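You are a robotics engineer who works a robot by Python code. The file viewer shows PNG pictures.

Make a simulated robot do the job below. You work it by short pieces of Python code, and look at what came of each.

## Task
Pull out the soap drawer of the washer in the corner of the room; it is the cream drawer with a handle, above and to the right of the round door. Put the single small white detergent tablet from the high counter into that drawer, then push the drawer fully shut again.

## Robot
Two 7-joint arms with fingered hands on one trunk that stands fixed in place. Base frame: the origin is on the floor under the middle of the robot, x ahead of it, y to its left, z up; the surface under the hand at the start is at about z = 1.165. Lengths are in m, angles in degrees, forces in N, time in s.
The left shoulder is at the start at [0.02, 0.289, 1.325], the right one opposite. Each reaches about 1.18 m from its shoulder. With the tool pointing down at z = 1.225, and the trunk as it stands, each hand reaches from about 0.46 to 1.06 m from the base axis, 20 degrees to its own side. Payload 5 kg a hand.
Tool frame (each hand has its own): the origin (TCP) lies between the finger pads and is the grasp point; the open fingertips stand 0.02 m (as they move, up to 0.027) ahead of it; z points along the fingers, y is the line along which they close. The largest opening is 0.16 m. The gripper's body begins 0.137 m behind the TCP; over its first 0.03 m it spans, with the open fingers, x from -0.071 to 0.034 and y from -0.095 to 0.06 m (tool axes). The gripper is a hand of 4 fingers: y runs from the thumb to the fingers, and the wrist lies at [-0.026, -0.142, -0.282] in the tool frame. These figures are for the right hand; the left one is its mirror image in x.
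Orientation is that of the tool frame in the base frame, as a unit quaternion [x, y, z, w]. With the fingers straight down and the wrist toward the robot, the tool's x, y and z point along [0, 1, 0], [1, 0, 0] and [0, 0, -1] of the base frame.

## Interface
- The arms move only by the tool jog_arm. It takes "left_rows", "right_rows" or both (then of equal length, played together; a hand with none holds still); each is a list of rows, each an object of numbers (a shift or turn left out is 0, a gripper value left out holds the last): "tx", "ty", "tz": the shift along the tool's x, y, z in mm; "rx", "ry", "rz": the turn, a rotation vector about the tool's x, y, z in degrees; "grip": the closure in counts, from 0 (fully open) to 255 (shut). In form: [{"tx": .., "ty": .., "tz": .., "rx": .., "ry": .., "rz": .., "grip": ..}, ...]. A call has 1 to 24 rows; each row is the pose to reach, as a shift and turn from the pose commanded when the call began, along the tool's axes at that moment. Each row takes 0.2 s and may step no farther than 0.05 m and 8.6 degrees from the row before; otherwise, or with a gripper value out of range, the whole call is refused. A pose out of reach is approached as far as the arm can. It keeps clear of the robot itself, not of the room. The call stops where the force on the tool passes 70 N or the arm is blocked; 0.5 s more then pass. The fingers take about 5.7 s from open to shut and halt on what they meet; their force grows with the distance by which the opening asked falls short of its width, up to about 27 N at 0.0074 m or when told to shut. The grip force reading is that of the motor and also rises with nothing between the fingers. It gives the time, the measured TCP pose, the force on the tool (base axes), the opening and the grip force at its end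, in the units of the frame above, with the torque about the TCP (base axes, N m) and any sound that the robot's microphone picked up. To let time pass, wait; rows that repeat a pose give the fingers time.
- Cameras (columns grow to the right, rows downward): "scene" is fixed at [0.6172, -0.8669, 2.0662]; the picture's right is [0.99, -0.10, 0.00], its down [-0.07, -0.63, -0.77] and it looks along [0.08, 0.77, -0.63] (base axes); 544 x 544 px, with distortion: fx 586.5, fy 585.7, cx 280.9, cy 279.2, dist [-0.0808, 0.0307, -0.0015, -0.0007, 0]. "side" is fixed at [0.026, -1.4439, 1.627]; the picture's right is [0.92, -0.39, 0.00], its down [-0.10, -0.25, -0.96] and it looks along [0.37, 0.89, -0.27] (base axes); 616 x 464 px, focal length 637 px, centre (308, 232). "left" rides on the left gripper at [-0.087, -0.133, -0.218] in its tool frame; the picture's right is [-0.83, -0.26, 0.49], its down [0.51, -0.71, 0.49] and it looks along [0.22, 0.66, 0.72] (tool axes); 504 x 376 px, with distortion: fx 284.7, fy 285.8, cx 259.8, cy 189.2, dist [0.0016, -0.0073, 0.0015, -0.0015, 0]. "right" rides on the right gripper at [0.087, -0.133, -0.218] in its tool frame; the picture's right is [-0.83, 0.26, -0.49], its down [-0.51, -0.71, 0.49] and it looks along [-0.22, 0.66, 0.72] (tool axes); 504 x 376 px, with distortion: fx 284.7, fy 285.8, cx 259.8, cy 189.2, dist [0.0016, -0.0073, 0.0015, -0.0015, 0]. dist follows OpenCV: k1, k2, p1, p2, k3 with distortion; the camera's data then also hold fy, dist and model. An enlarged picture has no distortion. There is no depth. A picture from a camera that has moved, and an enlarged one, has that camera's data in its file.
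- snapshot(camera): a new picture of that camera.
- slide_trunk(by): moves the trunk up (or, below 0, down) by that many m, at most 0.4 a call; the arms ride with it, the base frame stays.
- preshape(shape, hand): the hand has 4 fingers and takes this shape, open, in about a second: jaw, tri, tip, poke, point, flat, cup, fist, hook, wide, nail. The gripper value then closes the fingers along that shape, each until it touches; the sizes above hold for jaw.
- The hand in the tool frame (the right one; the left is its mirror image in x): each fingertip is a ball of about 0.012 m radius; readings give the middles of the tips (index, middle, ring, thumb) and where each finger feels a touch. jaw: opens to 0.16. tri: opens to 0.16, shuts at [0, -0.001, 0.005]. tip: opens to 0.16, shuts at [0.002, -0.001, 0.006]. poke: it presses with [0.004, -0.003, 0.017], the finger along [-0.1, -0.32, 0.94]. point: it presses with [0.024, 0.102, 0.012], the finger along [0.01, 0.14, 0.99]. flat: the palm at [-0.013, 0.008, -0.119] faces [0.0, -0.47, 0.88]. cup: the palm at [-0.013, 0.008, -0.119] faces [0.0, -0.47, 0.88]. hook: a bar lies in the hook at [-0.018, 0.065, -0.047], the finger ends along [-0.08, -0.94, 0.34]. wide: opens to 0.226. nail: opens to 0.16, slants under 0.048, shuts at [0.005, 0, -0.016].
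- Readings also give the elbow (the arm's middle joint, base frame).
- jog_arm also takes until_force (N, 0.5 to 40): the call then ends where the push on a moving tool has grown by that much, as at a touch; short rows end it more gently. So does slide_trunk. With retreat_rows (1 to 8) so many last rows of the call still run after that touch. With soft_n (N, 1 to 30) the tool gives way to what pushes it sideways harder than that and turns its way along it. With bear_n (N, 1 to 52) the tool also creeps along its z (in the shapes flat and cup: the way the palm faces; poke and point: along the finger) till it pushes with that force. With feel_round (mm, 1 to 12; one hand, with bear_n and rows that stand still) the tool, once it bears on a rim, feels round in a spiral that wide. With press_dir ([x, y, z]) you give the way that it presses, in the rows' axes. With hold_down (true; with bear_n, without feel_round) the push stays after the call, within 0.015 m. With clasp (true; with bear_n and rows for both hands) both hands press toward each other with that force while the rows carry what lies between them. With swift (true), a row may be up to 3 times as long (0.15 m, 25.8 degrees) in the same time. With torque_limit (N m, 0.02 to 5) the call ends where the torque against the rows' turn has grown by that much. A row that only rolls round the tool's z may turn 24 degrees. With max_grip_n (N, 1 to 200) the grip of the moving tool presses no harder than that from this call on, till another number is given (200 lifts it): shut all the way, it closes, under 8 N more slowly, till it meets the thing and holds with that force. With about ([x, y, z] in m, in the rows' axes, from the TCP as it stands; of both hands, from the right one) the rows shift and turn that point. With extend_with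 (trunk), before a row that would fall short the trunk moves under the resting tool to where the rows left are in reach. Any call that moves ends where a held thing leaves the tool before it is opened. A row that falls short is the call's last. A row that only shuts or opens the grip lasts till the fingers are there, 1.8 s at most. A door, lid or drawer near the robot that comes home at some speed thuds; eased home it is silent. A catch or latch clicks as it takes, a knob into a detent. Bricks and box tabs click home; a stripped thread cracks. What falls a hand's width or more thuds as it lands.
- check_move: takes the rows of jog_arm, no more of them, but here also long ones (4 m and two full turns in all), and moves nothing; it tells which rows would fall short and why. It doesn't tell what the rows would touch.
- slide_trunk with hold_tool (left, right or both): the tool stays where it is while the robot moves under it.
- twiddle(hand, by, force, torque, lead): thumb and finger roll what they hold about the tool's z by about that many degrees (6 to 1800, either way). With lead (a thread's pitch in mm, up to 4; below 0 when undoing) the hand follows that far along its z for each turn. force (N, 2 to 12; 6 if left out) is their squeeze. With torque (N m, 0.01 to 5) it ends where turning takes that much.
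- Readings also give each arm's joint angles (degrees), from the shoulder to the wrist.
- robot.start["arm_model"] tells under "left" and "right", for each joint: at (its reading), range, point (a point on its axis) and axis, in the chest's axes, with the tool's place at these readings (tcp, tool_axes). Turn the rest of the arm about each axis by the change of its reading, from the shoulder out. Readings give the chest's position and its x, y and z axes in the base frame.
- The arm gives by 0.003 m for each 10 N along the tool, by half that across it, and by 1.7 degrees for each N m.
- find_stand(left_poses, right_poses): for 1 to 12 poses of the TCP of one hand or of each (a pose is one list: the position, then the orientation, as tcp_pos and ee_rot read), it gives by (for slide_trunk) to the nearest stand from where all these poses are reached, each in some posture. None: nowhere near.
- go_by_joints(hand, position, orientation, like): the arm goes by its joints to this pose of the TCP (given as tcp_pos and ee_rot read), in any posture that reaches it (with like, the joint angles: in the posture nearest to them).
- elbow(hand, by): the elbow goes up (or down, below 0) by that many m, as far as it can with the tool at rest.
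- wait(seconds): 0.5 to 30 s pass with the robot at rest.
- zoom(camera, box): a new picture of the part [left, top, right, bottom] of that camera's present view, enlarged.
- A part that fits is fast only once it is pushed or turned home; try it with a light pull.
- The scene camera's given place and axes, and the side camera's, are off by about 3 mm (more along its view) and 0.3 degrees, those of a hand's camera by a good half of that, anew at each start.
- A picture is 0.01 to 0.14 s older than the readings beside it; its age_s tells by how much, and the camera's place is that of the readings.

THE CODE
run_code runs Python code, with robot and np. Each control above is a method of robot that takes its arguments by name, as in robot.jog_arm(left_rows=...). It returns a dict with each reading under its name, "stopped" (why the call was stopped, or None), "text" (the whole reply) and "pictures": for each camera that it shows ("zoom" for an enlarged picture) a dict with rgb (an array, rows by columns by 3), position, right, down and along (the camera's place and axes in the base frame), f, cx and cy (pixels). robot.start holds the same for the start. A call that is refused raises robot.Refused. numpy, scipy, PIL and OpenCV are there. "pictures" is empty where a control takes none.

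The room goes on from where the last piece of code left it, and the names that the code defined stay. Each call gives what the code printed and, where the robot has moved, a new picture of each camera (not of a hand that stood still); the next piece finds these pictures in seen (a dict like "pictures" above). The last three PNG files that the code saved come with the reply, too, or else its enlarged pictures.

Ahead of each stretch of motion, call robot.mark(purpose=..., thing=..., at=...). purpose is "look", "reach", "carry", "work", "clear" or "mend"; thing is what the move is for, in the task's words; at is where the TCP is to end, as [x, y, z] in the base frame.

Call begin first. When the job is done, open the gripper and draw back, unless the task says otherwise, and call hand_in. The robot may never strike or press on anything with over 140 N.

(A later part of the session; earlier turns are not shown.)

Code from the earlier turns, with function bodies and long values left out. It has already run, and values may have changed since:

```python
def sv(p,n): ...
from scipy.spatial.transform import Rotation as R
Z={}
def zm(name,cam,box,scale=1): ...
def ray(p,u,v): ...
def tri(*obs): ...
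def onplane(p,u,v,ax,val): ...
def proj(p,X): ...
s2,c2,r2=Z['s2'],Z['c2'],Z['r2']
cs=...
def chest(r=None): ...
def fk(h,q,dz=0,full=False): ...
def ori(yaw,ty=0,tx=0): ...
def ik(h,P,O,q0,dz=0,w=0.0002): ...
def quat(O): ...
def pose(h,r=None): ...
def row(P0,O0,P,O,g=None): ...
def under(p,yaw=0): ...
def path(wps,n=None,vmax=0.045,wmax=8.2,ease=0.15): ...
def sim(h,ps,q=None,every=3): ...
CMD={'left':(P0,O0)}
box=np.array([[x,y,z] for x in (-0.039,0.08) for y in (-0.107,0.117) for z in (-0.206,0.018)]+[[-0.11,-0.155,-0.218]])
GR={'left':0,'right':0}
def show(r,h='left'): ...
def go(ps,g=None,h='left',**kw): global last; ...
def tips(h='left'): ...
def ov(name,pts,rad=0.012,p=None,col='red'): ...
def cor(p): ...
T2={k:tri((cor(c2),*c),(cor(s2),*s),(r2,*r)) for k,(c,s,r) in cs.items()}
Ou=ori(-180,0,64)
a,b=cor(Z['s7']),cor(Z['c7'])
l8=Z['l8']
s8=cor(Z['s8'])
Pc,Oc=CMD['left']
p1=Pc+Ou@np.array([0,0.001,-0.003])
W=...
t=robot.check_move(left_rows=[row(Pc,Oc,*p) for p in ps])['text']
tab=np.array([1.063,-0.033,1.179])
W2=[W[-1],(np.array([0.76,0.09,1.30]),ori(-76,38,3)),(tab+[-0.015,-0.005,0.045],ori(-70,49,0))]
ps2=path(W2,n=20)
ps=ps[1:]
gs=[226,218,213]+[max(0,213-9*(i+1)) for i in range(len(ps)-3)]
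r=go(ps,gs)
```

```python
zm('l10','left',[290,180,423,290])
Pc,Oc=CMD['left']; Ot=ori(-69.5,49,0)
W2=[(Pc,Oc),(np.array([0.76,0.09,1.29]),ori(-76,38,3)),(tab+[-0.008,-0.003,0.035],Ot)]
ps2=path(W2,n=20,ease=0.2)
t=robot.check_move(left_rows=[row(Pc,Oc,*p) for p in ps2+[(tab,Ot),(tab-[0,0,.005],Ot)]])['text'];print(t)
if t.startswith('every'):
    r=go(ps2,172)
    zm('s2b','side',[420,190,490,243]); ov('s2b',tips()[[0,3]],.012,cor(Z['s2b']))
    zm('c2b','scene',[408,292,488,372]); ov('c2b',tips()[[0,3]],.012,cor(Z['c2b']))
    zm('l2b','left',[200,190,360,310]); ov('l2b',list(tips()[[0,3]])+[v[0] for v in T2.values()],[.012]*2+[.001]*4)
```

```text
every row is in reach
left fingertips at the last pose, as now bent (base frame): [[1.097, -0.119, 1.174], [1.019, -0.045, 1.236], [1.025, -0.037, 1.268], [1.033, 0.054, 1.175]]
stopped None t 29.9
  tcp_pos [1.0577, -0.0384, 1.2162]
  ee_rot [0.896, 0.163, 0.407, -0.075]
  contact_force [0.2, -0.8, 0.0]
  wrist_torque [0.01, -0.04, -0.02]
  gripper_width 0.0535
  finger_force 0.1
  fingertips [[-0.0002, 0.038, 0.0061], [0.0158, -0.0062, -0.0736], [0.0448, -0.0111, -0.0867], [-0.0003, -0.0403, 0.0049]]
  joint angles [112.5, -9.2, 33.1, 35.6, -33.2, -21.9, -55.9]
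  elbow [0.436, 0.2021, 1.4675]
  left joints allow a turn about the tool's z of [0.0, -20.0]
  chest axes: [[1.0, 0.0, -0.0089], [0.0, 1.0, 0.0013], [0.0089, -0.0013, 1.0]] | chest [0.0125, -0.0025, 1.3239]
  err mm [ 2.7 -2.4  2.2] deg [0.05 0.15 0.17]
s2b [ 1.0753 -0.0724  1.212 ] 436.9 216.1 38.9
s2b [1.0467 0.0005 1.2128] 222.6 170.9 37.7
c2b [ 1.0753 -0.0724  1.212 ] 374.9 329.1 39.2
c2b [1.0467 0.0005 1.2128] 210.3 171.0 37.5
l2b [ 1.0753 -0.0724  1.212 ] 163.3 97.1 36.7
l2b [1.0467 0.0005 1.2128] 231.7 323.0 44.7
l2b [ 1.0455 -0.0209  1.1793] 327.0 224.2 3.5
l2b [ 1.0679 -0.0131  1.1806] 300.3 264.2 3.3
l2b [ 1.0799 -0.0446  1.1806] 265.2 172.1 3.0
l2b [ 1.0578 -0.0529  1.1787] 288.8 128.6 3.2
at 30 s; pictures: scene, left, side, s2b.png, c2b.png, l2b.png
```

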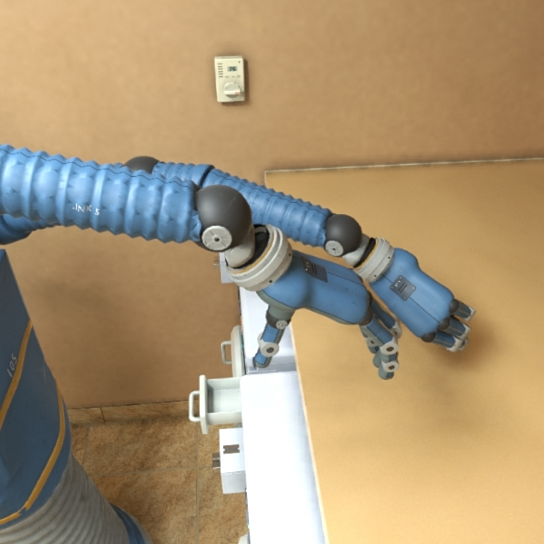

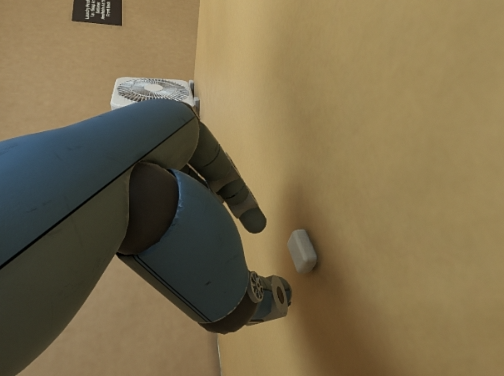

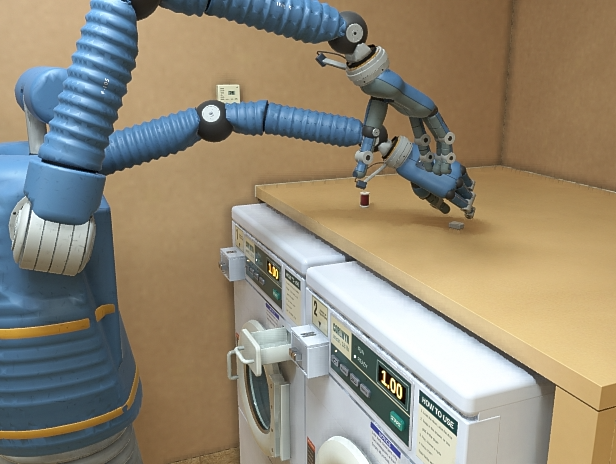

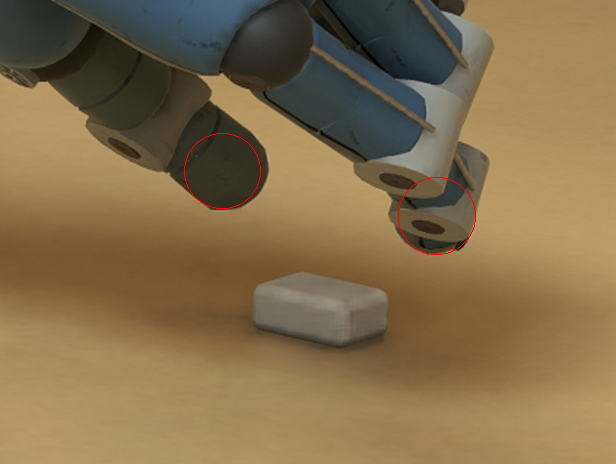

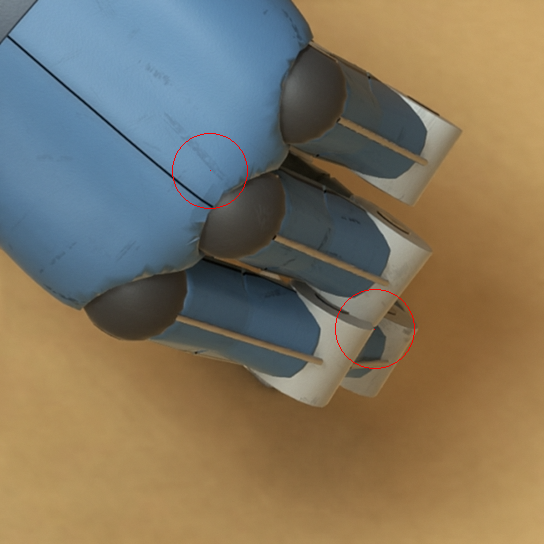

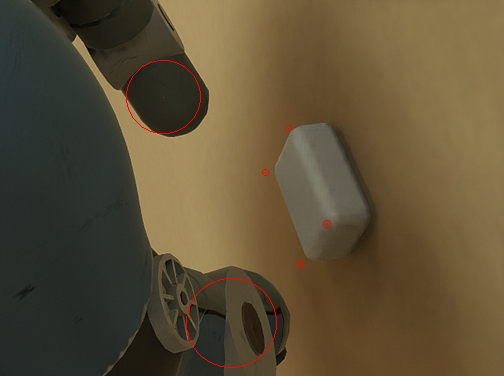

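```python
l2=dict(Z['l2b']); l2['cx']+=4; l2['cy']+=2
lp={'A':(334,222),'B':(308,261),'C':(273,170),'D':(293,126)}
T3={k:tri((cor(c2),*c),(cor(s2),*s),(r2,*r_),(l2,*lp[k])) for k,(c,s,r_) in cs.items()}; print(T3)
tc=sum(v[0] for v in T3.values())/4; print(tc)
Pc,Oc=CMD['left']; mid=tips()[[0,3]].mean(0)
d=np.array([tc[0],tc[1],1.165+0.012])-mid; print(d)
pe=Pc+d
ps=[(Pc+d*[.5,.5,.25],Oc),(Pc+d*[.9,.9,.5],Oc),(pe+[0,0,.010],Oc),(pe+[0,0,.006],Oc)]+[(pe+[0,0,z],Oc) for z in [.0035,.002,.001,0,-.001,-.002,-.003]]
r=go(ps,176,until_force=2.5)
print(tips()[[0,3]])
zm('s2b','side',[420,190,490,243]); zm('l2b','left',[200,190,360,310])
```

```text
{'A': (array([ 1.0452, -0.0213,  1.1792]), [0.0001, 0.0009, 0.0008, 0.001]), 'B': (array([ 1.0675, -0.0136,  1.1805]), [0.0006, 0.0019, 0.0012, 0.0014]), 'C': (array([ 1.0796, -0.045 ,  1.1804]), [0.0003, 0.0008, 0.001, 0.0013]), 'D': (array([ 1.0573, -0.0535,  1.179 ]), [0.0004, 0.0009, 0.0012, 0.0008])}
[ 1.0624 -0.0333  1.1798]
[ 0.0014  0.0026 -0.0354]
stopped stopped in row 9 (left hand): the force on the tool changed by as much as was asked; the commanded pose now lies on the row's line, as far along as the tool got t 32.7
  tcp_pos [1.0583, -0.0346, 1.1827]
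  ee_rot [0.895, 0.162, 0.409, -0.074]
  contact_force [-0.8, 0.3, 1.0]
  wrist_torque [-0.01, -0.02, 0.01]
  gripper_width 0.0493
  finger_force 0.1
  fingertips [[-0.0008, 0.0381, 0.0068], [0.0158, -0.0062, -0.0736], [0.0448, -0.0111, -0.0867], [0.0001, -0.038, 0.0045]]
  joint angles [111.2, -9.0, 31.5, 37.5, -33.4, -18.5, -55.0]
  elbow [0.4403, 0.2003, 1.4553]
  left_touch [[-0.0043, 0.0398, 0.0216], None, None, None]
  left joints allow a turn about the tool's z of [0.0, -20.0]
  stopped in row 9 (left hand) the force on the tool changed by as much as was asked; the commanded pose now lies on the row's line, as far along as the tool got
  stopped in row 9 (left hand): the force on the tool changed by as much as was asked; the commanded pose now lies on the row's line, as far along as the tool got | chest [0.0125, -0.0025, 1.3239]
  err mm [ 1.9 -1.2  7.1] deg [ 0.04 -0.11  0.02]
[[ 1.076  -0.0687  1.1776]
 [ 1.0482  0.0022  1.1798]]
at 33 s; pictures: scene, left, side, s2b.png, l2b.png
```

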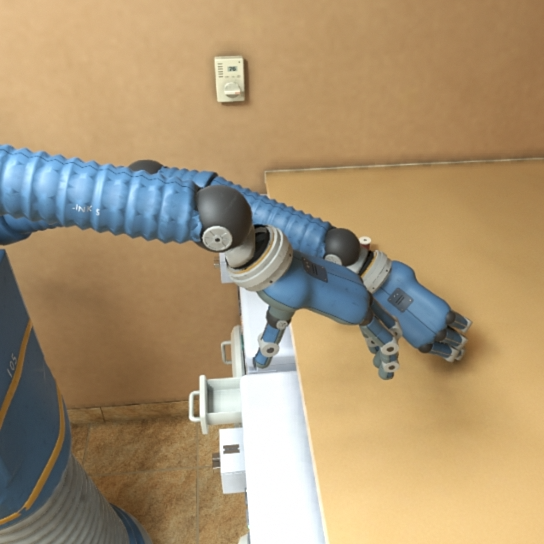

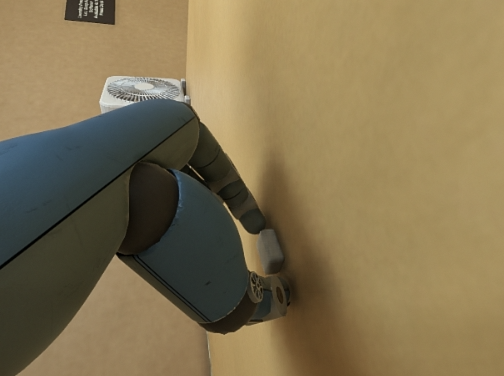

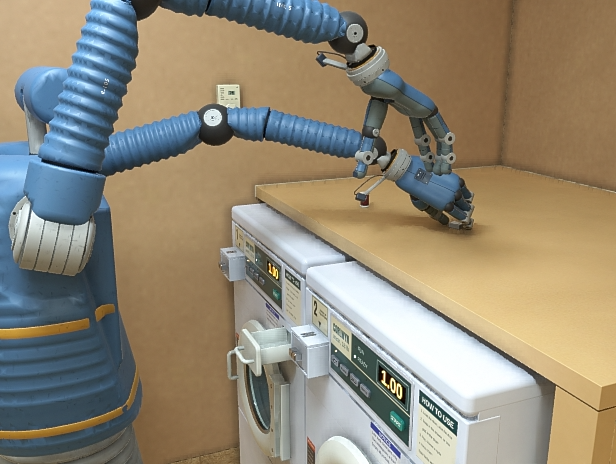

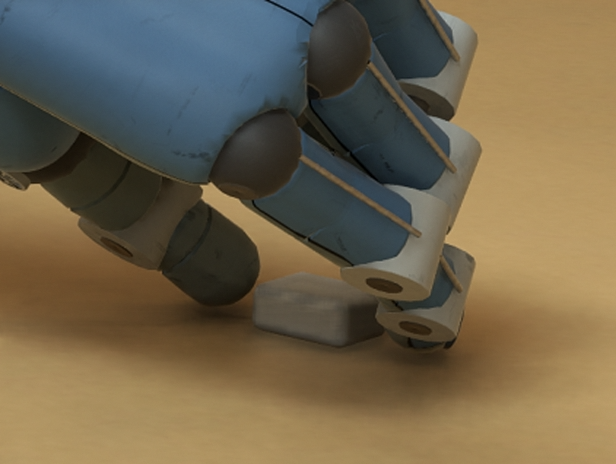

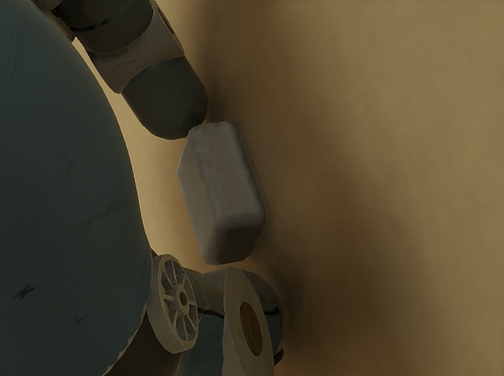

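```python
Pc,Oc=CMD['left']; ti=tips(); ax=np.cross(ti[3]-ti[0],[0,0,-1.]); ax/=np.linalg.norm(ax)
Rr=R.from_rotvec(ax*1.2,degrees=True).as_matrix()
Pn=ti[0]+Rr@(Pc-ti[0]); On=Rr@Oc; print(ti[0]+Rr@(ti[3]-ti[0]))
r=go([(Pn,On)]*4,[184,255,255,255],max_grip_n=7)
print(tips()[[0,3]])
P,O=pose('left'); print([None if t is None else (P+O@t).round(4) for t in r.get('left_touch',[])])
zm('s2b','side',[420,190,490,243]); zm('l2b','left',[200,190,360,310])
```

```text
[1.0482 0.0022 1.1782]
stopped None t 34.1
  tcp_pos [1.0585, -0.0353, 1.1831]
  ee_rot [0.894, 0.166, 0.41, -0.067]
  contact_force [-0.5, 0.6, 3.2]
  wrist_torque [0.0, -0.02, 0.0]
  gripper_width 0.039
  finger_force 6.3
  fingertips [[-0.0019, 0.0269, 0.0046], [0.0154, -0.0057, -0.0902], [0.0449, -0.0083, -0.1018], [0.0009, -0.0311, 0.0036]]
  joint angles [111.4, -8.7, 31.4, 38.5, -33.2, -17.1, -54.5]
  elbow [0.4413, 0.2066, 1.4594]
  left_mean force [-0.21, 0.56, 2.62]
  left_touch [[-0.0032, 0.0203, 0.0109], None, None, [-0.0007, -0.0232, 0.0079]]
  right_mean force [-0.24, 0.04, 0.03]
  left joints allow a turn about the tool's z of [10.0, -20.0]
  chest axes: [[1.0, 0.0, -0.0087], [0.0, 1.0, 0.0012], [0.0087, -0.0012, 1.0]] | chest [0.0123, -0.0024, 1.3239]
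  err mm [ 0.2 -0.8  1.2] deg [0.24 0.13 0.09]
[[ 1.0701 -0.0598  1.1791]
 [ 1.0507 -0.0051  1.1809]]
[array([ 1.0715, -0.0523,  1.1739]), None, None, array([ 1.0555, -0.0117,  1.177 ])]
at 34 s; pictures: scene, left, side, s2b.png, l2b.png
```

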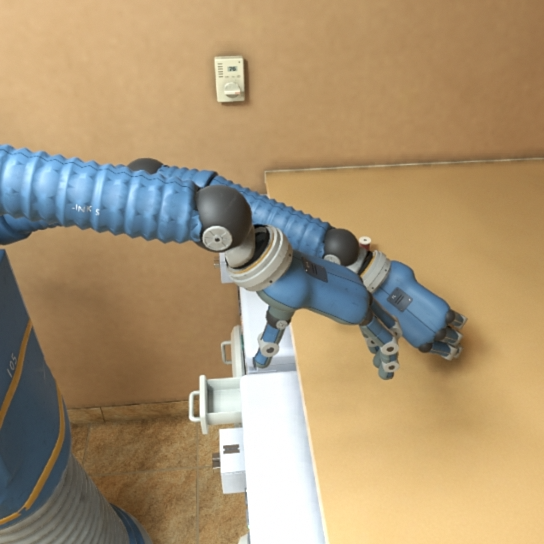

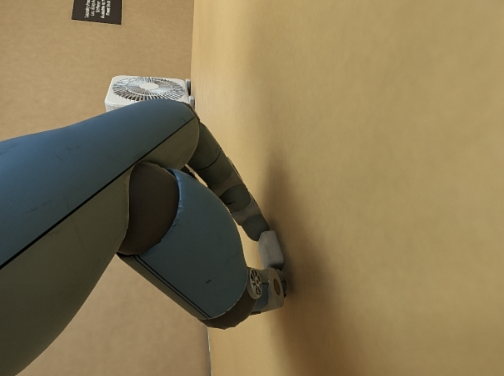

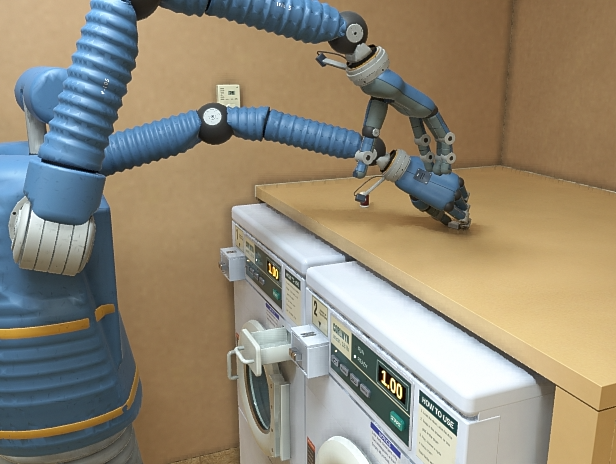

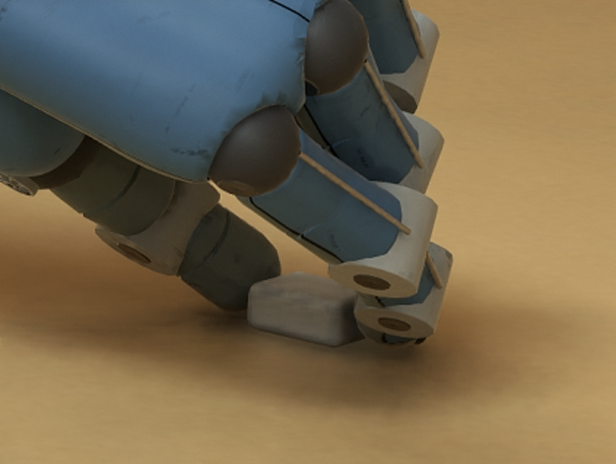

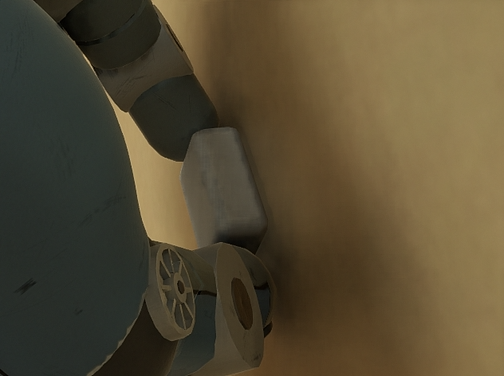

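```python
robot.mark(purpose='carry',thing='detergent tablet',at=[0.575,0.138,0.825])
Pc,Oc=CMD['left']
r=go([(Pc+[-x,0,z],Oc) for x,z in [(0,.003),(0,.008),(.002,.016),(.006,.025),(.012,.032)]])
P,O=pose('left'); print([None if t is None else (P+O@t).round(4) for t in r.get('left_touch',[])])
zm('s2b','side',[420,190,490,243]); zm('l2b','left',[200,190,360,310])
```

```text
stopped None t 36.5
  tcp_pos [1.0434, -0.0357, 1.215]
  ee_rot [0.894, 0.166, 0.41, -0.067]
  contact_force [0.3, 0.1, -0.6]
  wrist_torque [-0.03, -0.01, -0.03]
  gripper_width 0.0331
  finger_force 3.2
  fingertips [[-0.003, 0.0273, 0.0056], [0.0153, -0.0048, -0.0851], [0.045, -0.0088, -0.0963], [0.0002, -0.0314, 0.0047]]
  joint angles [116.3, -7.9, 30.4, 43.8, -32.7, -16.6, -52.4]
  elbow [0.4297, 0.2111, 1.4922]
  left_touch [[-0.0025, 0.0174, 0.0062], None, None, [0.0001, -0.0192, 0.0049]]
  left joints allow a turn about the tool's z of [10.0, -20.0]
  chest axes: [[1.0, 0.0, -0.0088], [0.0, 1.0, 0.0012], [0.0088, -0.0012, 1.0]] | chest [0.0125, -0.0024, 1.3239]
  err mm [-2.9 -1.2  1.1] deg [0.24 0.13 0.09]
[array([ 1.0524, -0.051 ,  1.2093]), None, None, array([ 1.0402, -0.0165,  1.2116])]
at 37 s; pictures: scene, left, side, s2b.png, l2b.png
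```

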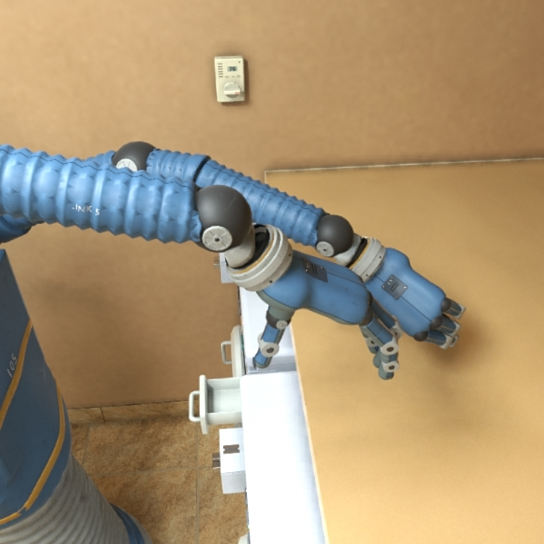

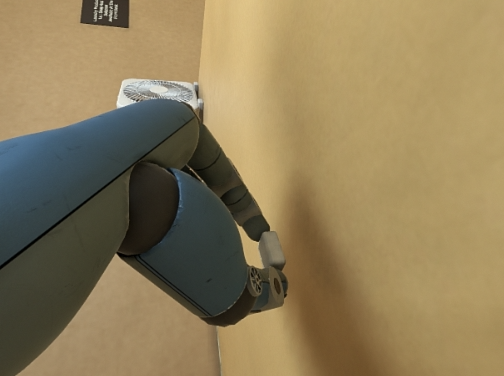

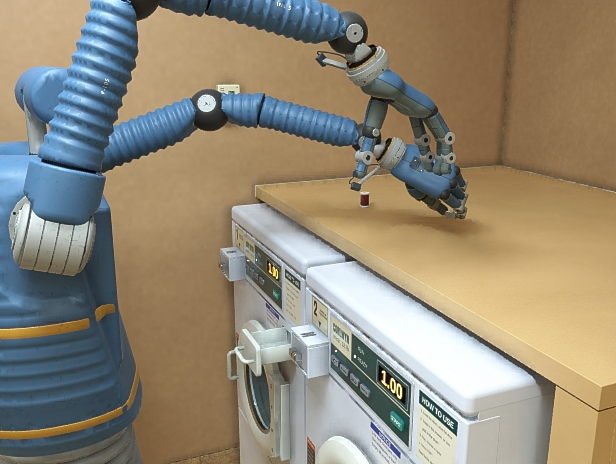

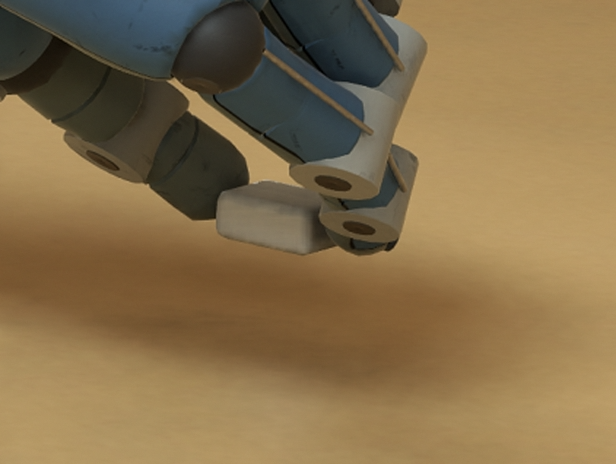

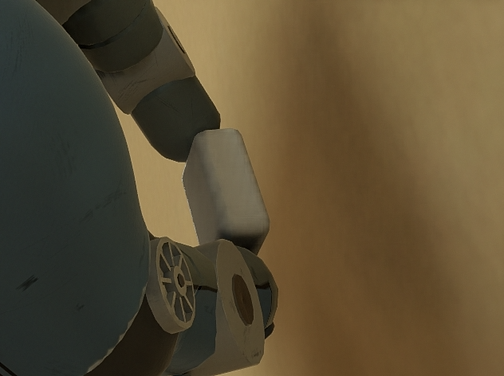

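```python
Ph,Oh=pose('left')
print(proj(robot.snapshot(camera='right')['pictures']['right'],Ph))
zm('hs','side',[395,165,485,233]); zm('hc','scene',[390,275,480,365]); zm('hr','right',[60,40,200,145])
```

```text
[[167.1492  96.8017]]
at 37 s; pictures: hs.png, hc.png, hr.png
```

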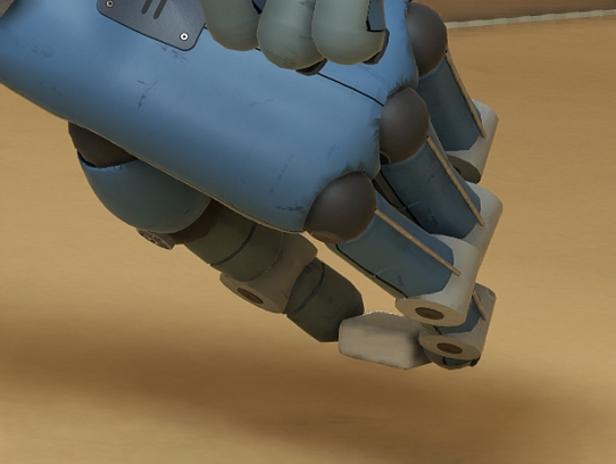

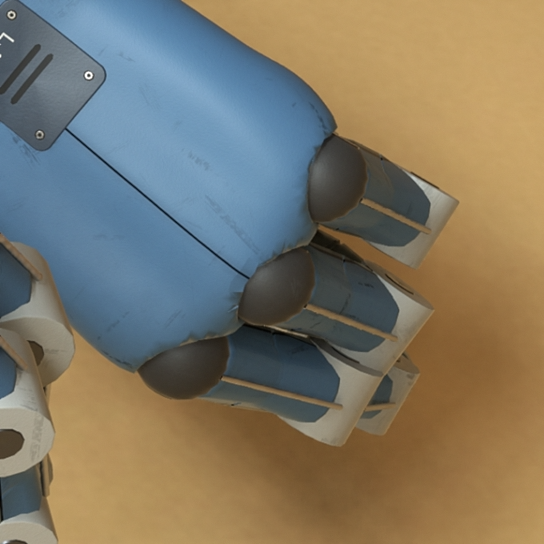

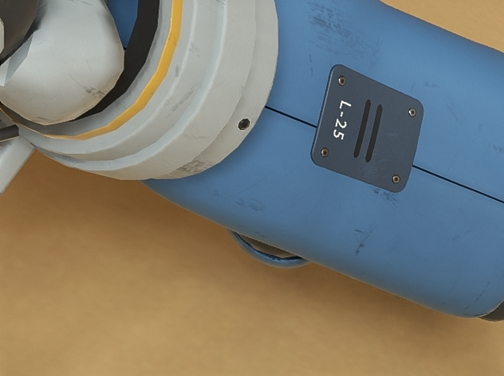

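```python
hs,hc=cor(Z['hs']),cor(Z['hc']); hl=Z['l2b']
def tt(*o):
    X,e=tri(*o); return (Oh.T@(X-Ph)).round(4),e
print('idx MCP',tt((hs,340,207),(hc,185,362)))
print('mid MCP',tt((hs,397,125),(hc,276,285)))
print('ring MCP',tt((hs,418,42),(hc,330,178)))
print('idx PIP',tt((hs,441,280),(hc,335,392)),'tendon',tt((hs,459,274),(hc,341,406)))
print('mid PIP',tt((hs,463,222),(hc,385,318)),'tendon',tt((hs,484,224),(hc,395,339)))
print('ring PIP',tt((hs,465,137),(hc,412,212)),'tendon',tt((hs,485,137),(hc,430,231)),'corner',tt((hs,497,115),(hc,459,201)))
print('idx DIP',tt((hs,458,320),(hc,378,388)),'tendon',tt((hs,484,318),(hc,394,405)))
print('thumb IP disc',tt((hs,250,297),(hl,238,285)))
print('thumb MCP wheel',tt((hs,155,239),(hl,180,280)))
print('tablet',tt((hs,385,338),(hl,226,190)))
```

```text
idx MCP (array([-0.0182,  0.0474, -0.1247]), [0.0004, 0.0004])
mid MCP (array([ 0.0197,  0.0541, -0.1244]), [0.0006, 0.0006])
ring MCP (array([ 0.056 ,  0.045 , -0.1247]), [0.0002, 0.0002])
idx PIP (array([-0.0049,  0.0519, -0.0522]), [0.001, 0.001]) tendon (array([-0.005 ,  0.0627, -0.0604]), [0.0, 0.0])
mid PIP (array([ 0.0236,  0.0457, -0.0476]), [0.0007, 0.0007]) tendon (array([ 0.0218,  0.0572, -0.0525]), [0.0002, 0.0002])
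ring PIP (array([ 0.0566,  0.0333, -0.0552]), [0.0003, 0.0003]) tendon (array([ 0.0562,  0.0442, -0.0581]), [0.0, 0.0]) corner (array([ 0.069 ,  0.0419, -0.0534]), [0.0004, 0.0004])
idx DIP (array([-0.001 ,  0.0397, -0.0122]), [0.0013, 0.0013]) tendon (array([-0.0004,  0.0521, -0.0169]), [0.0003, 0.0003])
thumb IP disc (array([-0.0156, -0.0458, -0.0276]), [0.0007, 0.0007])
thumb MCP wheel (array([-0.0228, -0.0625, -0.0771]), [0.0015, 0.0015])
tablet (array([-0.0075, -0.0022,  0.0065]), [0.0017, 0.0017])
at 37 s; pictures: none, as the robot has not moved
```

```python
from scipy.optimize import minimize
def chain(L,n=5):
    L=np.array(L); return np.vstack([np.linspace(a,b,n) for a,b in zip(L,L[1:])])
def hand(o=0.003):
    return np.vstack([chain([(-.002,.031+o,.017,.006),(-.003,.0273+o,.0056,.0125),(-.001,.040+o,-.012,.015),(-.005,.052+o/2,-.052,.0165),(-.018,.047,-.125,.019)]),
     chain([(.02,0,-.062,.016),(.0236,.046,-.048,.0165),(.02,.054,-.125,.018)]),
     chain([(.05,-.003,-.072,.016),(.0566,.033,-.055,.0165),(.056,.045,-.125,.022),(.05,-.03,-.18,.03)]),
     chain([(0,-.042-o,.013,.006),(0,-.0314-o,.005,.014),(0,-.046-o,-.027,.018),(0,-.062-o/2,-.077,.025),(0,-.05,-.14,.035)]),
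     [(-.087,-.133,-.218,.025),(.026,-.1,-.23,.055),(.026,-.142,-.285,.055)]])
def boxes(dx=0):
    d=np.array([dx,0,0])
    return [((0.633,0.03,0),(1.2,0.72,1.10)),((0.735,-1,1.12),(1.5,0.75,1.165)),((0.617,-0.7,0),(1.2,-0.005,1.10)),((0.54,-0.17,0.865),(0.63,-0.052,0.965)),((0.62,0.21,0.91),(0.64,0.28,0.96)),
     (d+(0.509,0.069,0.77),d+(0.526,0.207,0.862)),(d+(0.526,0.079,0.80),d+(0.65,0.0855,0.85)),(d+(0.526,0.1905,0.80),d+(0.65,0.197,0.85)),(d+(0.475,0.088,0.806),d+(0.51,0.19,0.819))]
def clear(P,O,H,B,det=False):
    X=P+H[:,:3]@O.T; out=[]
    for lo,hi in B:
        lo,hi=np.array(lo),np.array(hi); q=np.abs(X-(lo+hi)/2)-(hi-lo)/2
        out.append((np.linalg.norm(np.maximum(q,0),axis=1)+np.minimum(q.max(1),0)-H[:,3]).min())
    return np.array(out) if det else min(out)
H=hand(); Bx=boxes(); tl=np.array([-0.0045,-0.001,0.008])
for zt in [0.817,0.822,0.83]:
  for yaw in [-110,-90,-75,-60,-45,-30]:
    def f(v):
        O=ori(yaw,v[2],v[3]); return -clear(np.array([v[0]/1000,v[1]/1000,zt])-O@tl,O,H,Bx)*1000+0.05*abs(v[3])
    s=min([minimize(f,[585,135,t0,0.5],method='Nelder-Mead',options=dict(initial_simplex=np.array([585,135,t0,0.5])+np.vstack([np.zeros(4),np.eye(4)*5]))) for t0 in (20,35)],key=lambda s:s.fun)
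    print(zt,yaw,s.x.round(1),round(-s.fun+0.05*abs(s.x[3]),1))
p=Z['l10']; ov('l10',[np.array(x) for x in [(0.526,0.082,0.849),(0.526,0.194,0.849),(0.633,0.082,0.849),(0.633,0.194,0.849),(0.517,0.069,0.858),(0.517,0.207,0.858),(0.4815,0.138,0.813)]],0.003)
```

```text
0.817 -110 [586.  135.1  15.4   1.3] -8.2
0.817 -90 [569.9 138.1   4.3   2.5] -10.7
0.817 -75 [584.5 137.8  21.9  -1. ] -9.9
0.817 -60 [575.2 141.7  20.1  -0. ] -6.8
0.817 -45 [585.1 139.9  29.7   1.8] -10.0
0.817 -30 [588.2 131.3  30.    0.1] -12.1
0.822 -110 [589.  146.3  14.4  12.6] -5.2
0.822 -90 [587.  138.9  17.9   1.2] -9.2
0.822 -75 [563.3 139.1   9.6   1. ] -7.9
0.822 -60 [581.4 141.6  26.1  -1. ] -4.7
0.822 -45 [590.8 156.3  39.8   4.5] -7.8
0.822 -30 [592.2 129.9  36.9  -0.1] -10.7
0.83 -110 [576.6 140.8  13.3   4.4] -2.8
0.83 -90 [572.7 140.2  11.    2.8] -5.3
0.83 -75 [557.8 139.2   7.4   2. ] -4.2
0.83 -60 [589.2 141.4  32.9  -3.4] -1.9
0.83 -45 [586.6 153.6  41.    6.9] -4.7
0.83 -30 [585.  148.6  36.8   3.1] -7.6
l10 [0.526 0.082 0.849] 174.8 79.7 5.0
l10 [0.526 0.194 0.849] 330.7 204.6 5.6
l10 [0.633 0.082 0.849] 80.1 215.1 4.7
l10 [0.633 0.194 0.849] 215.7 347.8 5.3
l10 [0.517 0.069 0.858] 160.3 53.9 5.0
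l10 [0.517 0.207 0.858] 356.7 209.0 5.8
l10 [0.4815 0.138  0.813 ] 317.2 78.4 5.2
at 37 s; pictures: l10.png
```

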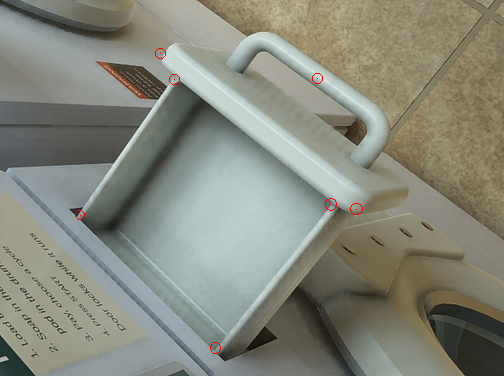

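```python
for nm,uv in dict(near_out_f=(177,82),near_in_f=(185,87),near_out_b=(81,214),near_in_b=(88,219),far_in_f=(331,208),far_out_f=(339,213),far_in_b=(220,345),far_out_b=(227,349),slot1=(69,209),slot2=(224,361)).items(): print(nm,onplane(Z['l10'],*uv,2,0.849 if 'slot' not in nm else 0.8546))
for nm,uv in dict(plate_back=(250,132),plate_front=(262,108)).items(): print(nm,onplane(Z['l10'],*uv,2,0.857))
from scipy.optimize import differential_evolution as DE
for zt in [0.818,0.826,0.834,0.842]:
  for yr in [(-170,-100),(-100,-20)]:
    def f(v):
        O=ori(v[4],v[2],v[3]); return -clear(np.array([v[0]/1000,v[1]/1000,zt])-O@tl,O,H,Bx)*1000+0.03*abs(v[3])
    s=DE(f,[(550,615),(105,170),(-10,55),(-25,25),yr],seed=1,maxiter=50,popsize=10,polish=False)
    print(zt,s.x.round(1),round(-s.fun+0.03*abs(s.x[3]),1))
```

```text
near_out_f [0.5263 0.0839 0.849 ]
near_in_f [0.5256 0.0898 0.849 ]
near_out_b [0.632 0.082 0.849]
near_in_b [0.6311 0.0877 0.849 ]
far_in_f [0.5274 0.1952 0.849 ]
far_out_f [0.5268 0.1998 0.849 ]
far_in_b [0.6299 0.1948 0.849 ]
far_out_b [0.6287 0.199  0.849 ]
slot1 [0.6329 0.0759 0.8546]
slot2 [0.6328 0.2029 0.8546]
plate_back [0.5205 0.139  0.857 ]
plate_front [0.5056 0.1364 0.857 ]
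0.818 [ 597.4  139.9   21.2   12.  -125.3] -0.7
0.818 [556.6 105.   14.6   1.3 -92.3] -7.1
0.826 [ 596.4  142.7   20.2   12.8 -123.5] 1.3
0.826 [570.9 144.3  21.4   3.9 -60.1] -3.5
0.834 [ 594.4  144.3   19.6   13.6 -123.2] 3.9
0.834 [581.9 141.2  29.8  -1.2 -61. ] -0.3
0.842 [ 591.3  144.8   21.    13.  -122.9] 6.3
0.842 [580.4 137.8  29.3  -4.3 -62.8] 3.4
at 37 s; pictures: none, as the robot has not moved
```

```python
def boxes(dx=0):
    d=np.array([dx,0,0])
    return [((0.633,0.03,0),(1.2,0.72,1.10)),((0.735,-1,1.12),(1.5,0.75,1.165)),((0.617,-0.7,0),(1.2,-0.005,1.10)),((0.54,-0.17,0.865),(0.63,-0.052,0.965)),((0.62,0.21,0.91),(0.64,0.28,0.96)),
     (d+(0.507,0.069,0.77),d+(0.525,0.207,0.862)),(d+(0.525,0.079,0.80),d+(0.65,0.0875,0.85)),(d+(0.525,0.193,0.80),d+(0.65,0.2,0.85)),(d+(0.475,0.088,0.806),d+(0.51,0.19,0.819))]
Bx=boxes()
print('START',tri((cor(Z['s5']),163,259),(cor(Z['c5']),200,228)), onplane(cor(Z['s5']),152,250,0,0.624),onplane(cor(Z['s5']),177,272,0,0.624))
zt=0.829
def f(v):
    O=ori(v[4],v[2],v[3]); return -clear(np.array([v[0]/1000,v[1]/1000,zt])-O@tl,O,H,Bx)*1000+0.03*abs(v[3])
s=DE(f,[(550,615),(105,170),(-10,55),(-25,25),(-170,-100)],seed=1,maxiter=120,popsize=12,polish=False); v=s.x
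Od=ori(v[4],v[2],v[3]); Pd=np.array([v[0]/1000,v[1]/1000,zt])-Od@tl
print(v.round(1),Pd,(clear(Pd,Od,H,Bx,True)*1000).round(1),Od[:,2])
up=np.array([-0.33,-0.05,1.0])
for h in [0.01,0.02,0.03,0.045]: print(h,(clear(Pd+up*h,Od,H,Bx,True)*1000).round(1))
Pc,Oc=CMD['left']
W=[(Pc,Oc),(np.array([0.76,0.09,1.245]),ori(-78,40,3)),(np.array([0.535,0.15,1.15]),ori(-105,26,9)),(np.array([0.54,0.14,0.98]),Od),(Pd+up*0.04,Od)]
ps=path(W,n=24,vmax=0.045,ease=0.17)
print(max(np.linalg.norm(a[0]-b[0]) for a,b in zip(ps,ps[1:])))
print([round(clear(P,O,H,Bx)*1000) for P,O in ps])
print(robot.check_move(left_rows=[row(Pc,Oc,*p) for p in ps[1:]+[(Pd,Od)]])['text'])
q=sim('left',ps)
```

```text
START (array([0.6262, 0.2414, 0.9373]), [0.0001, 0.0001]) [0.624  0.2521 0.9388] [0.624  0.2145 0.9402]
[ 592.8  143.4   21.3   10.4 -122.9] [0.5925 0.1405 0.8378] [  3.9 105.3  75.3 108.8   2.3   2.3   2.3   2.3  40.9] [ 0.3967 -0.0556 -0.9163]
0.01 [  7.2 108.6  76.  108.7   5.5   5.9   3.2   7.7  44.5]
0.02 [ 10.5 111.9  76.4 109.2   8.7   9.5   5.6  11.5  48.1]
0.03 [ 14.1 115.2  77.  110.6  11.9  13.2  11.8  16.5  52.9]
0.045 [ 20.2 120.7  78.1 112.5  17.1  18.8  19.1  28.3  60.6]
0.04346294035853817
[32, 36, 42, 48, 54, 57, 59, 59, 58, 55, 57, 81, 87, 87, 93, 75, 67, 63, 59, 52, 34, 23, 18, 15]
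every row is in reach
left fingertips at the last pose, as now bent (base frame): [[0.578, 0.119, 0.827], [0.572, 0.14, 0.922], [0.591, 0.128, 0.945], [0.61, 0.166, 0.839]]
0 [ 1.042 -0.032  1.215] [117.  -7.  31.  45. -32. -17. -53.] 0.0 0.0 elb [0.43 0.21 1.5 ] wr [0.8  0.04 1.42]
3 [0.972 0.003 1.232] [129.  -1.  30.  67. -37. -11. -46.] 0.0 0.0 elb [0.39 0.26 1.58] wr [0.74 0.08 1.45]
6 [0.853 0.056 1.244] [143.   7.  27.  91. -38.  -5. -44.] 0.0 0.0 elb [0.32 0.32 1.66] wr [0.64 0.14 1.48]
9 [0.73  0.099 1.243] [152.  19.  30. 108. -40. -10. -50.] 0.0 0.0 elb [0.25 0.42 1.69] wr [0.55 0.2  1.5 ]
12 [0.609 0.132 1.211] [156.  32.  31. 122. -42. -18. -58.] 0.0 0.0 elb [0.21 0.51 1.67] wr [0.47 0.24 1.48]
15 [0.535 0.149 1.128] [145.  42.  37. 125. -42. -30. -76.] 0.0 0.0 elb [0.24 0.57 1.59] wr [0.47 0.27 1.42]
18 [0.539 0.141 0.998] [127.  40.  39. 120. -45. -29. -91.] 0.0 0.0 elb [0.33 0.55 1.52] wr [0.51 0.26 1.3 ]
21 [0.569 0.139 0.896] [115.  35.  38. 112. -45. -24. -98.] 0.0 0.0 elb [0.38 0.53 1.46] wr [0.55 0.26 1.2 ]
23 [0.579 0.138 0.878] [ 113.   34.   38.  110.  -44.  -23. -101.] 0.0 0.0 elb [0.38 0.52 1.45] wr [0.56 0.26 1.18]
at 37 s; pictures: scene, side
```

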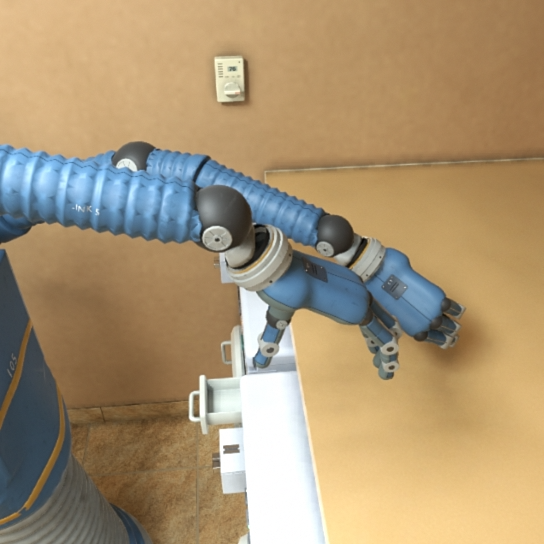

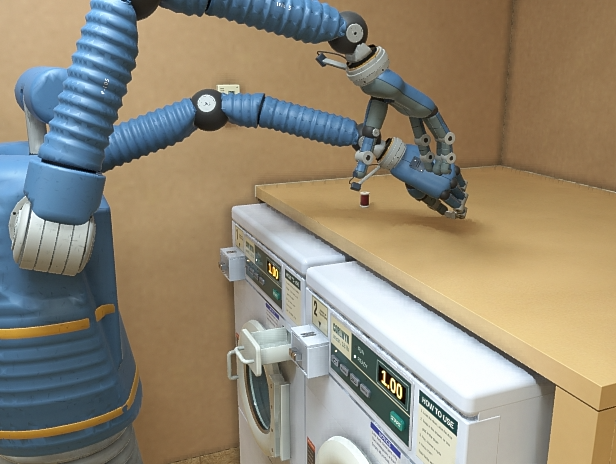

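```python
res={}
mar=np.zeros(9); mar[4]=0.015
for zt in [0.83,0.836,0.842]:
  for yr in [(-170,-100),(-100,-20)]:
    def f(v):
        O=ori(v[4],v[2],v[3]); return -(clear(np.array([v[0]/1000,v[1]/1000,zt])-O@tl,O,H,Bx,True)-mar).min()*1000+0.02*abs(v[3])
    s=DE(f,[(545,618),(105,172),(-10,55),(-30,35),yr],seed=2,maxiter=90,popsize=12,polish=False); v=s.x
    O=ori(v[4],v[2],v[3]); P=np.array([v[0]/1000,v[1]/1000,zt])-O@tl; res[zt,yr[0]]=(P,O)
    print(zt,v.round(1),(clear(P,O,H,Bx,True)*1000).round(1))
```

```text
0.83 [ 581.8  145.3   18.7   10.9 -117.2] [ 14.5 117.8  73.9 103.9  15.1   0.1   0.1   0.1  36.6]
0.83 [575.7 147.8  27.6   3.9 -57.8] [ -1.4 178.9  70.   94.7  52.1  -1.5  -1.5  -1.4  36.1]
0.836 [ 578.1  144.5   19.4    8.4 -116.8] [ 16.1 119.   78.5 109.3  17.    2.    2.    2.   38.6]
0.836 [592.2 144.2  38.1  -3.  -59. ] [  1.2 184.8  74.   92.9  57.    1.2   1.2   1.2  42.9]
0.842 [ 578.4  143.3   25.     5.4 -117. ] [ 23.1 135.4  86.7 122.1  19.    4.    4.    4.   42.6]
0.842 [581.1 141.9  31.1  -2.9 -60.7] [  3.7 176.9  77.8  98.8  54.4   3.7   3.7   3.7  44. ]
at 37 s; pictures: none, as the robot has not moved
```

```python
Od=ori(-117,21,7.5); Pd=np.array([0.579,0.144,0.837])-Od@tl
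print(Pd,(clear(Pd,Od,H,Bx,True)*1000).round(1))
up=np.array([-0.22,-0.03,1.0])
for h in [0.01,0.02,0.035]: print(h,(clear(Pd+up*h,Od,H,Bx,True)*1000).round(1))
W=[(Pc,Oc),(np.array([0.76,0.09,1.245]),ori(-78,40,2)),(np.array([0.54,0.145,1.15]),ori(-102,27,6)),(np.array([0.545,0.14,0.98]),Od),(Pd+up*0.035,Od)]
ps=path(W,n=24,vmax=0.045,ease=0.18)
print(max(np.linalg.norm(a[0]-b[0]) for a,b in zip(ps,ps[1:])))
cl=[round(clear(P,O,H,Bx)*1000) for P,O in ps]; print(cl)
t=robot.check_move(left_rows=[row(Pc,Oc,*p) for p in ps[1:]+[(Pd,Od)]])['text']; print(t)
if t.startswith('every') and min(cl)>10:
    robot.mark(purpose='carry',thing='detergent tablet',at=Pd.round(3).tolist())
    r=go(ps)
    zm('s7','side',[215,290,335,380]); zm('c7','scene',[170,340,270,440]); zm('l7','left',[180,170,400,335])
```

```text
[0.5792 0.1415 0.8459] [ 18.9 122.6  81.  112.8  16.7   3.    2.1   2.2  39.9]
0.01 [ 21.1 124.8  81.5 113.7  18.8   6.9   5.1   6.8  44.6]
0.02 [ 23.3 126.3  82.1 115.3  21.   10.8  11.4  10.3  49.8]
0.035 [ 28.1 128.6  82.8 117.6  24.3  17.4  19.   22.2  57.7]
0.0431132110218391
[32, 36, 41, 48, 53, 57, 59, 59, 59, 57, 55, 75, 89, 84, 89, 72, 64, 61, 58, 50, 39, 25, 19, 17]
every row is in reach
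left fingertips at the last pose, as now bent (base frame): [[0.566, 0.118, 0.836], [0.561, 0.143, 0.931], [0.582, 0.134, 0.953], [0.594, 0.168, 0.846]]
stopped None t 42.7
  tcp_pos [0.5693, 0.1415, 0.8804]
  ee_rot [0.952, -0.241, 0.19, -0.017]
  contact_force [0.2, 1.2, -0.5]
  wrist_torque [0.01, 0.02, 0.02]
  gripper_width 0.0332
  finger_force 3.0
  fingertips [[-0.0029, 0.0268, 0.006], [0.0153, -0.0065, -0.0847], [0.045, -0.0088, -0.0963], [0.0002, -0.0314, 0.0047]]
  joint angles [111.9, 36.9, 39.2, 111.0, -45.7, -20.9, -94.5]
  elbow [0.3713, 0.5388, 1.4371]
  left_touch [[-0.0021, 0.0173, 0.0063], None, None, [0.0002, -0.0186, 0.0052]]
  left joints allow a turn about the tool's z of [240.0, -360.0]
  chest axes: [[1.0, 0.0, -0.0073], [0.0, 1.0, -0.0008], [0.0073, 0.0008, 1.0]] | chest [0.01, -0.0001, 1.324]
  err mm [-2.2  1.1 -0.5] deg [-0.28  0.3  -0.08]
at 43 s; pictures: scene, left, side, s7.png, c7.png, l7.png
```

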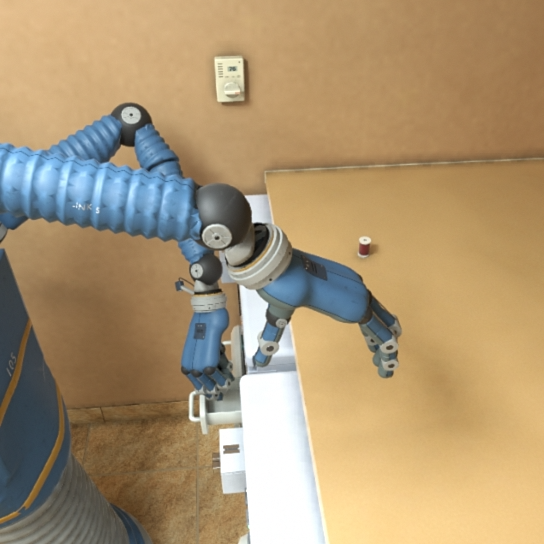

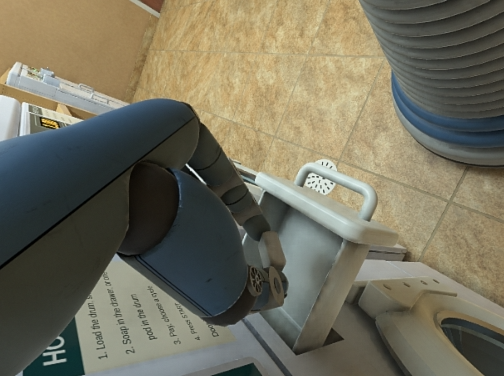

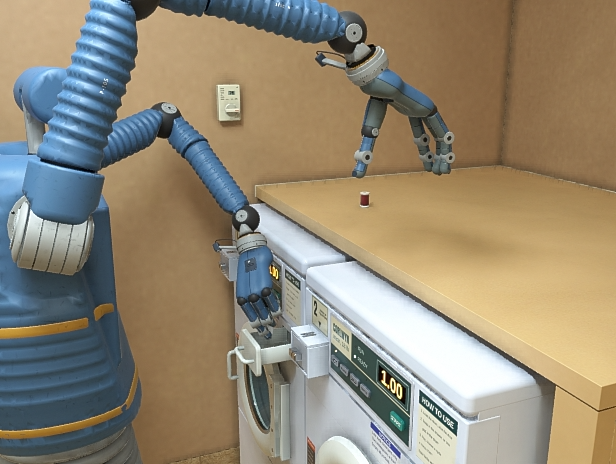

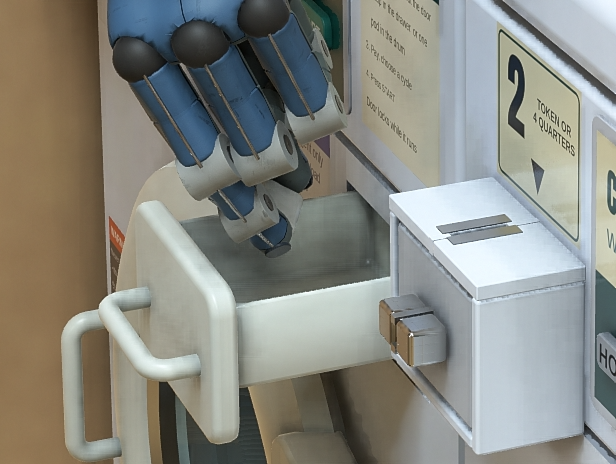

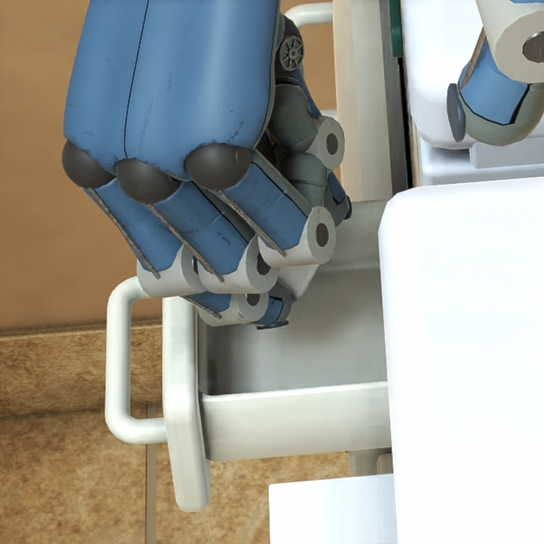

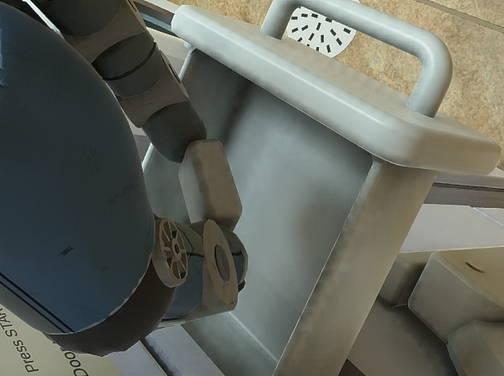

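```python
print('far in',onplane(Z['l7'],372,163,2,0.849),onplane(Z['l7'],275,370,2,0.849),'near',onplane(Z['l7'],192,52,2,0.849))
Pc,Oc=CMD['left']; d=Pd+[0.001,0,0]-pose('left')[0]
r=go([(Pc+d*s,Oc) for s in [.15,.3,.45,.6,.73,.85,.94,1]],until_force=2.0)
print((clear(*pose('left'),H,Bx,True)*1000).round(1))
zm('s7','side',[215,290,335,380]); zm('c7','scene',[170,340,270,440]); zm('l7','left',[180,170,400,335])
```

```text
far in [0.5286 0.1945 0.849 ] [0.6188 0.1951 0.849 ] near [0.5286 0.0843 0.849 ]
stopped None t 44.9
  tcp_pos [0.5823, 0.1403, 0.8457]
  ee_rot [0.952, -0.241, 0.19, -0.017]
  contact_force [0.5, -0.3, 0.1]
  wrist_torque [0.05, -0.02, -0.01]
  gripper_width 0.0332
  finger_force 2.8
  fingertips [[-0.0029, 0.0268, 0.006], [0.0153, -0.0065, -0.0847], [0.045, -0.0088, -0.0963], [0.0002, -0.0314, 0.0047]]
  joint angles [107.3, 36.0, 40.3, 107.5, -45.8, -20.3, -96.7]
  elbow [0.3899, 0.5331, 1.4123]
  left_touch [[-0.0019, 0.0172, 0.0064], None, None, [-0.0003, -0.019, 0.005]]
  left joints allow a turn about the tool's z of [240.0, -360.0]
  chest axes: [[1.0, 0.0, -0.0074], [0.0, 1.0, -0.0008], [0.0074, 0.0008, 1.0]] | chest [0.0101, -0.0001, 1.324]
  err mm [-0.1 -0.1 -0.6] deg [-0.28  0.3  -0.08]
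[ 14.4 117.8  79.1 112.3  13.5   5.4   1.    2.8  42.5]
at 45 s; pictures: scene, left, side, s7.png, c7.png, l7.png
```

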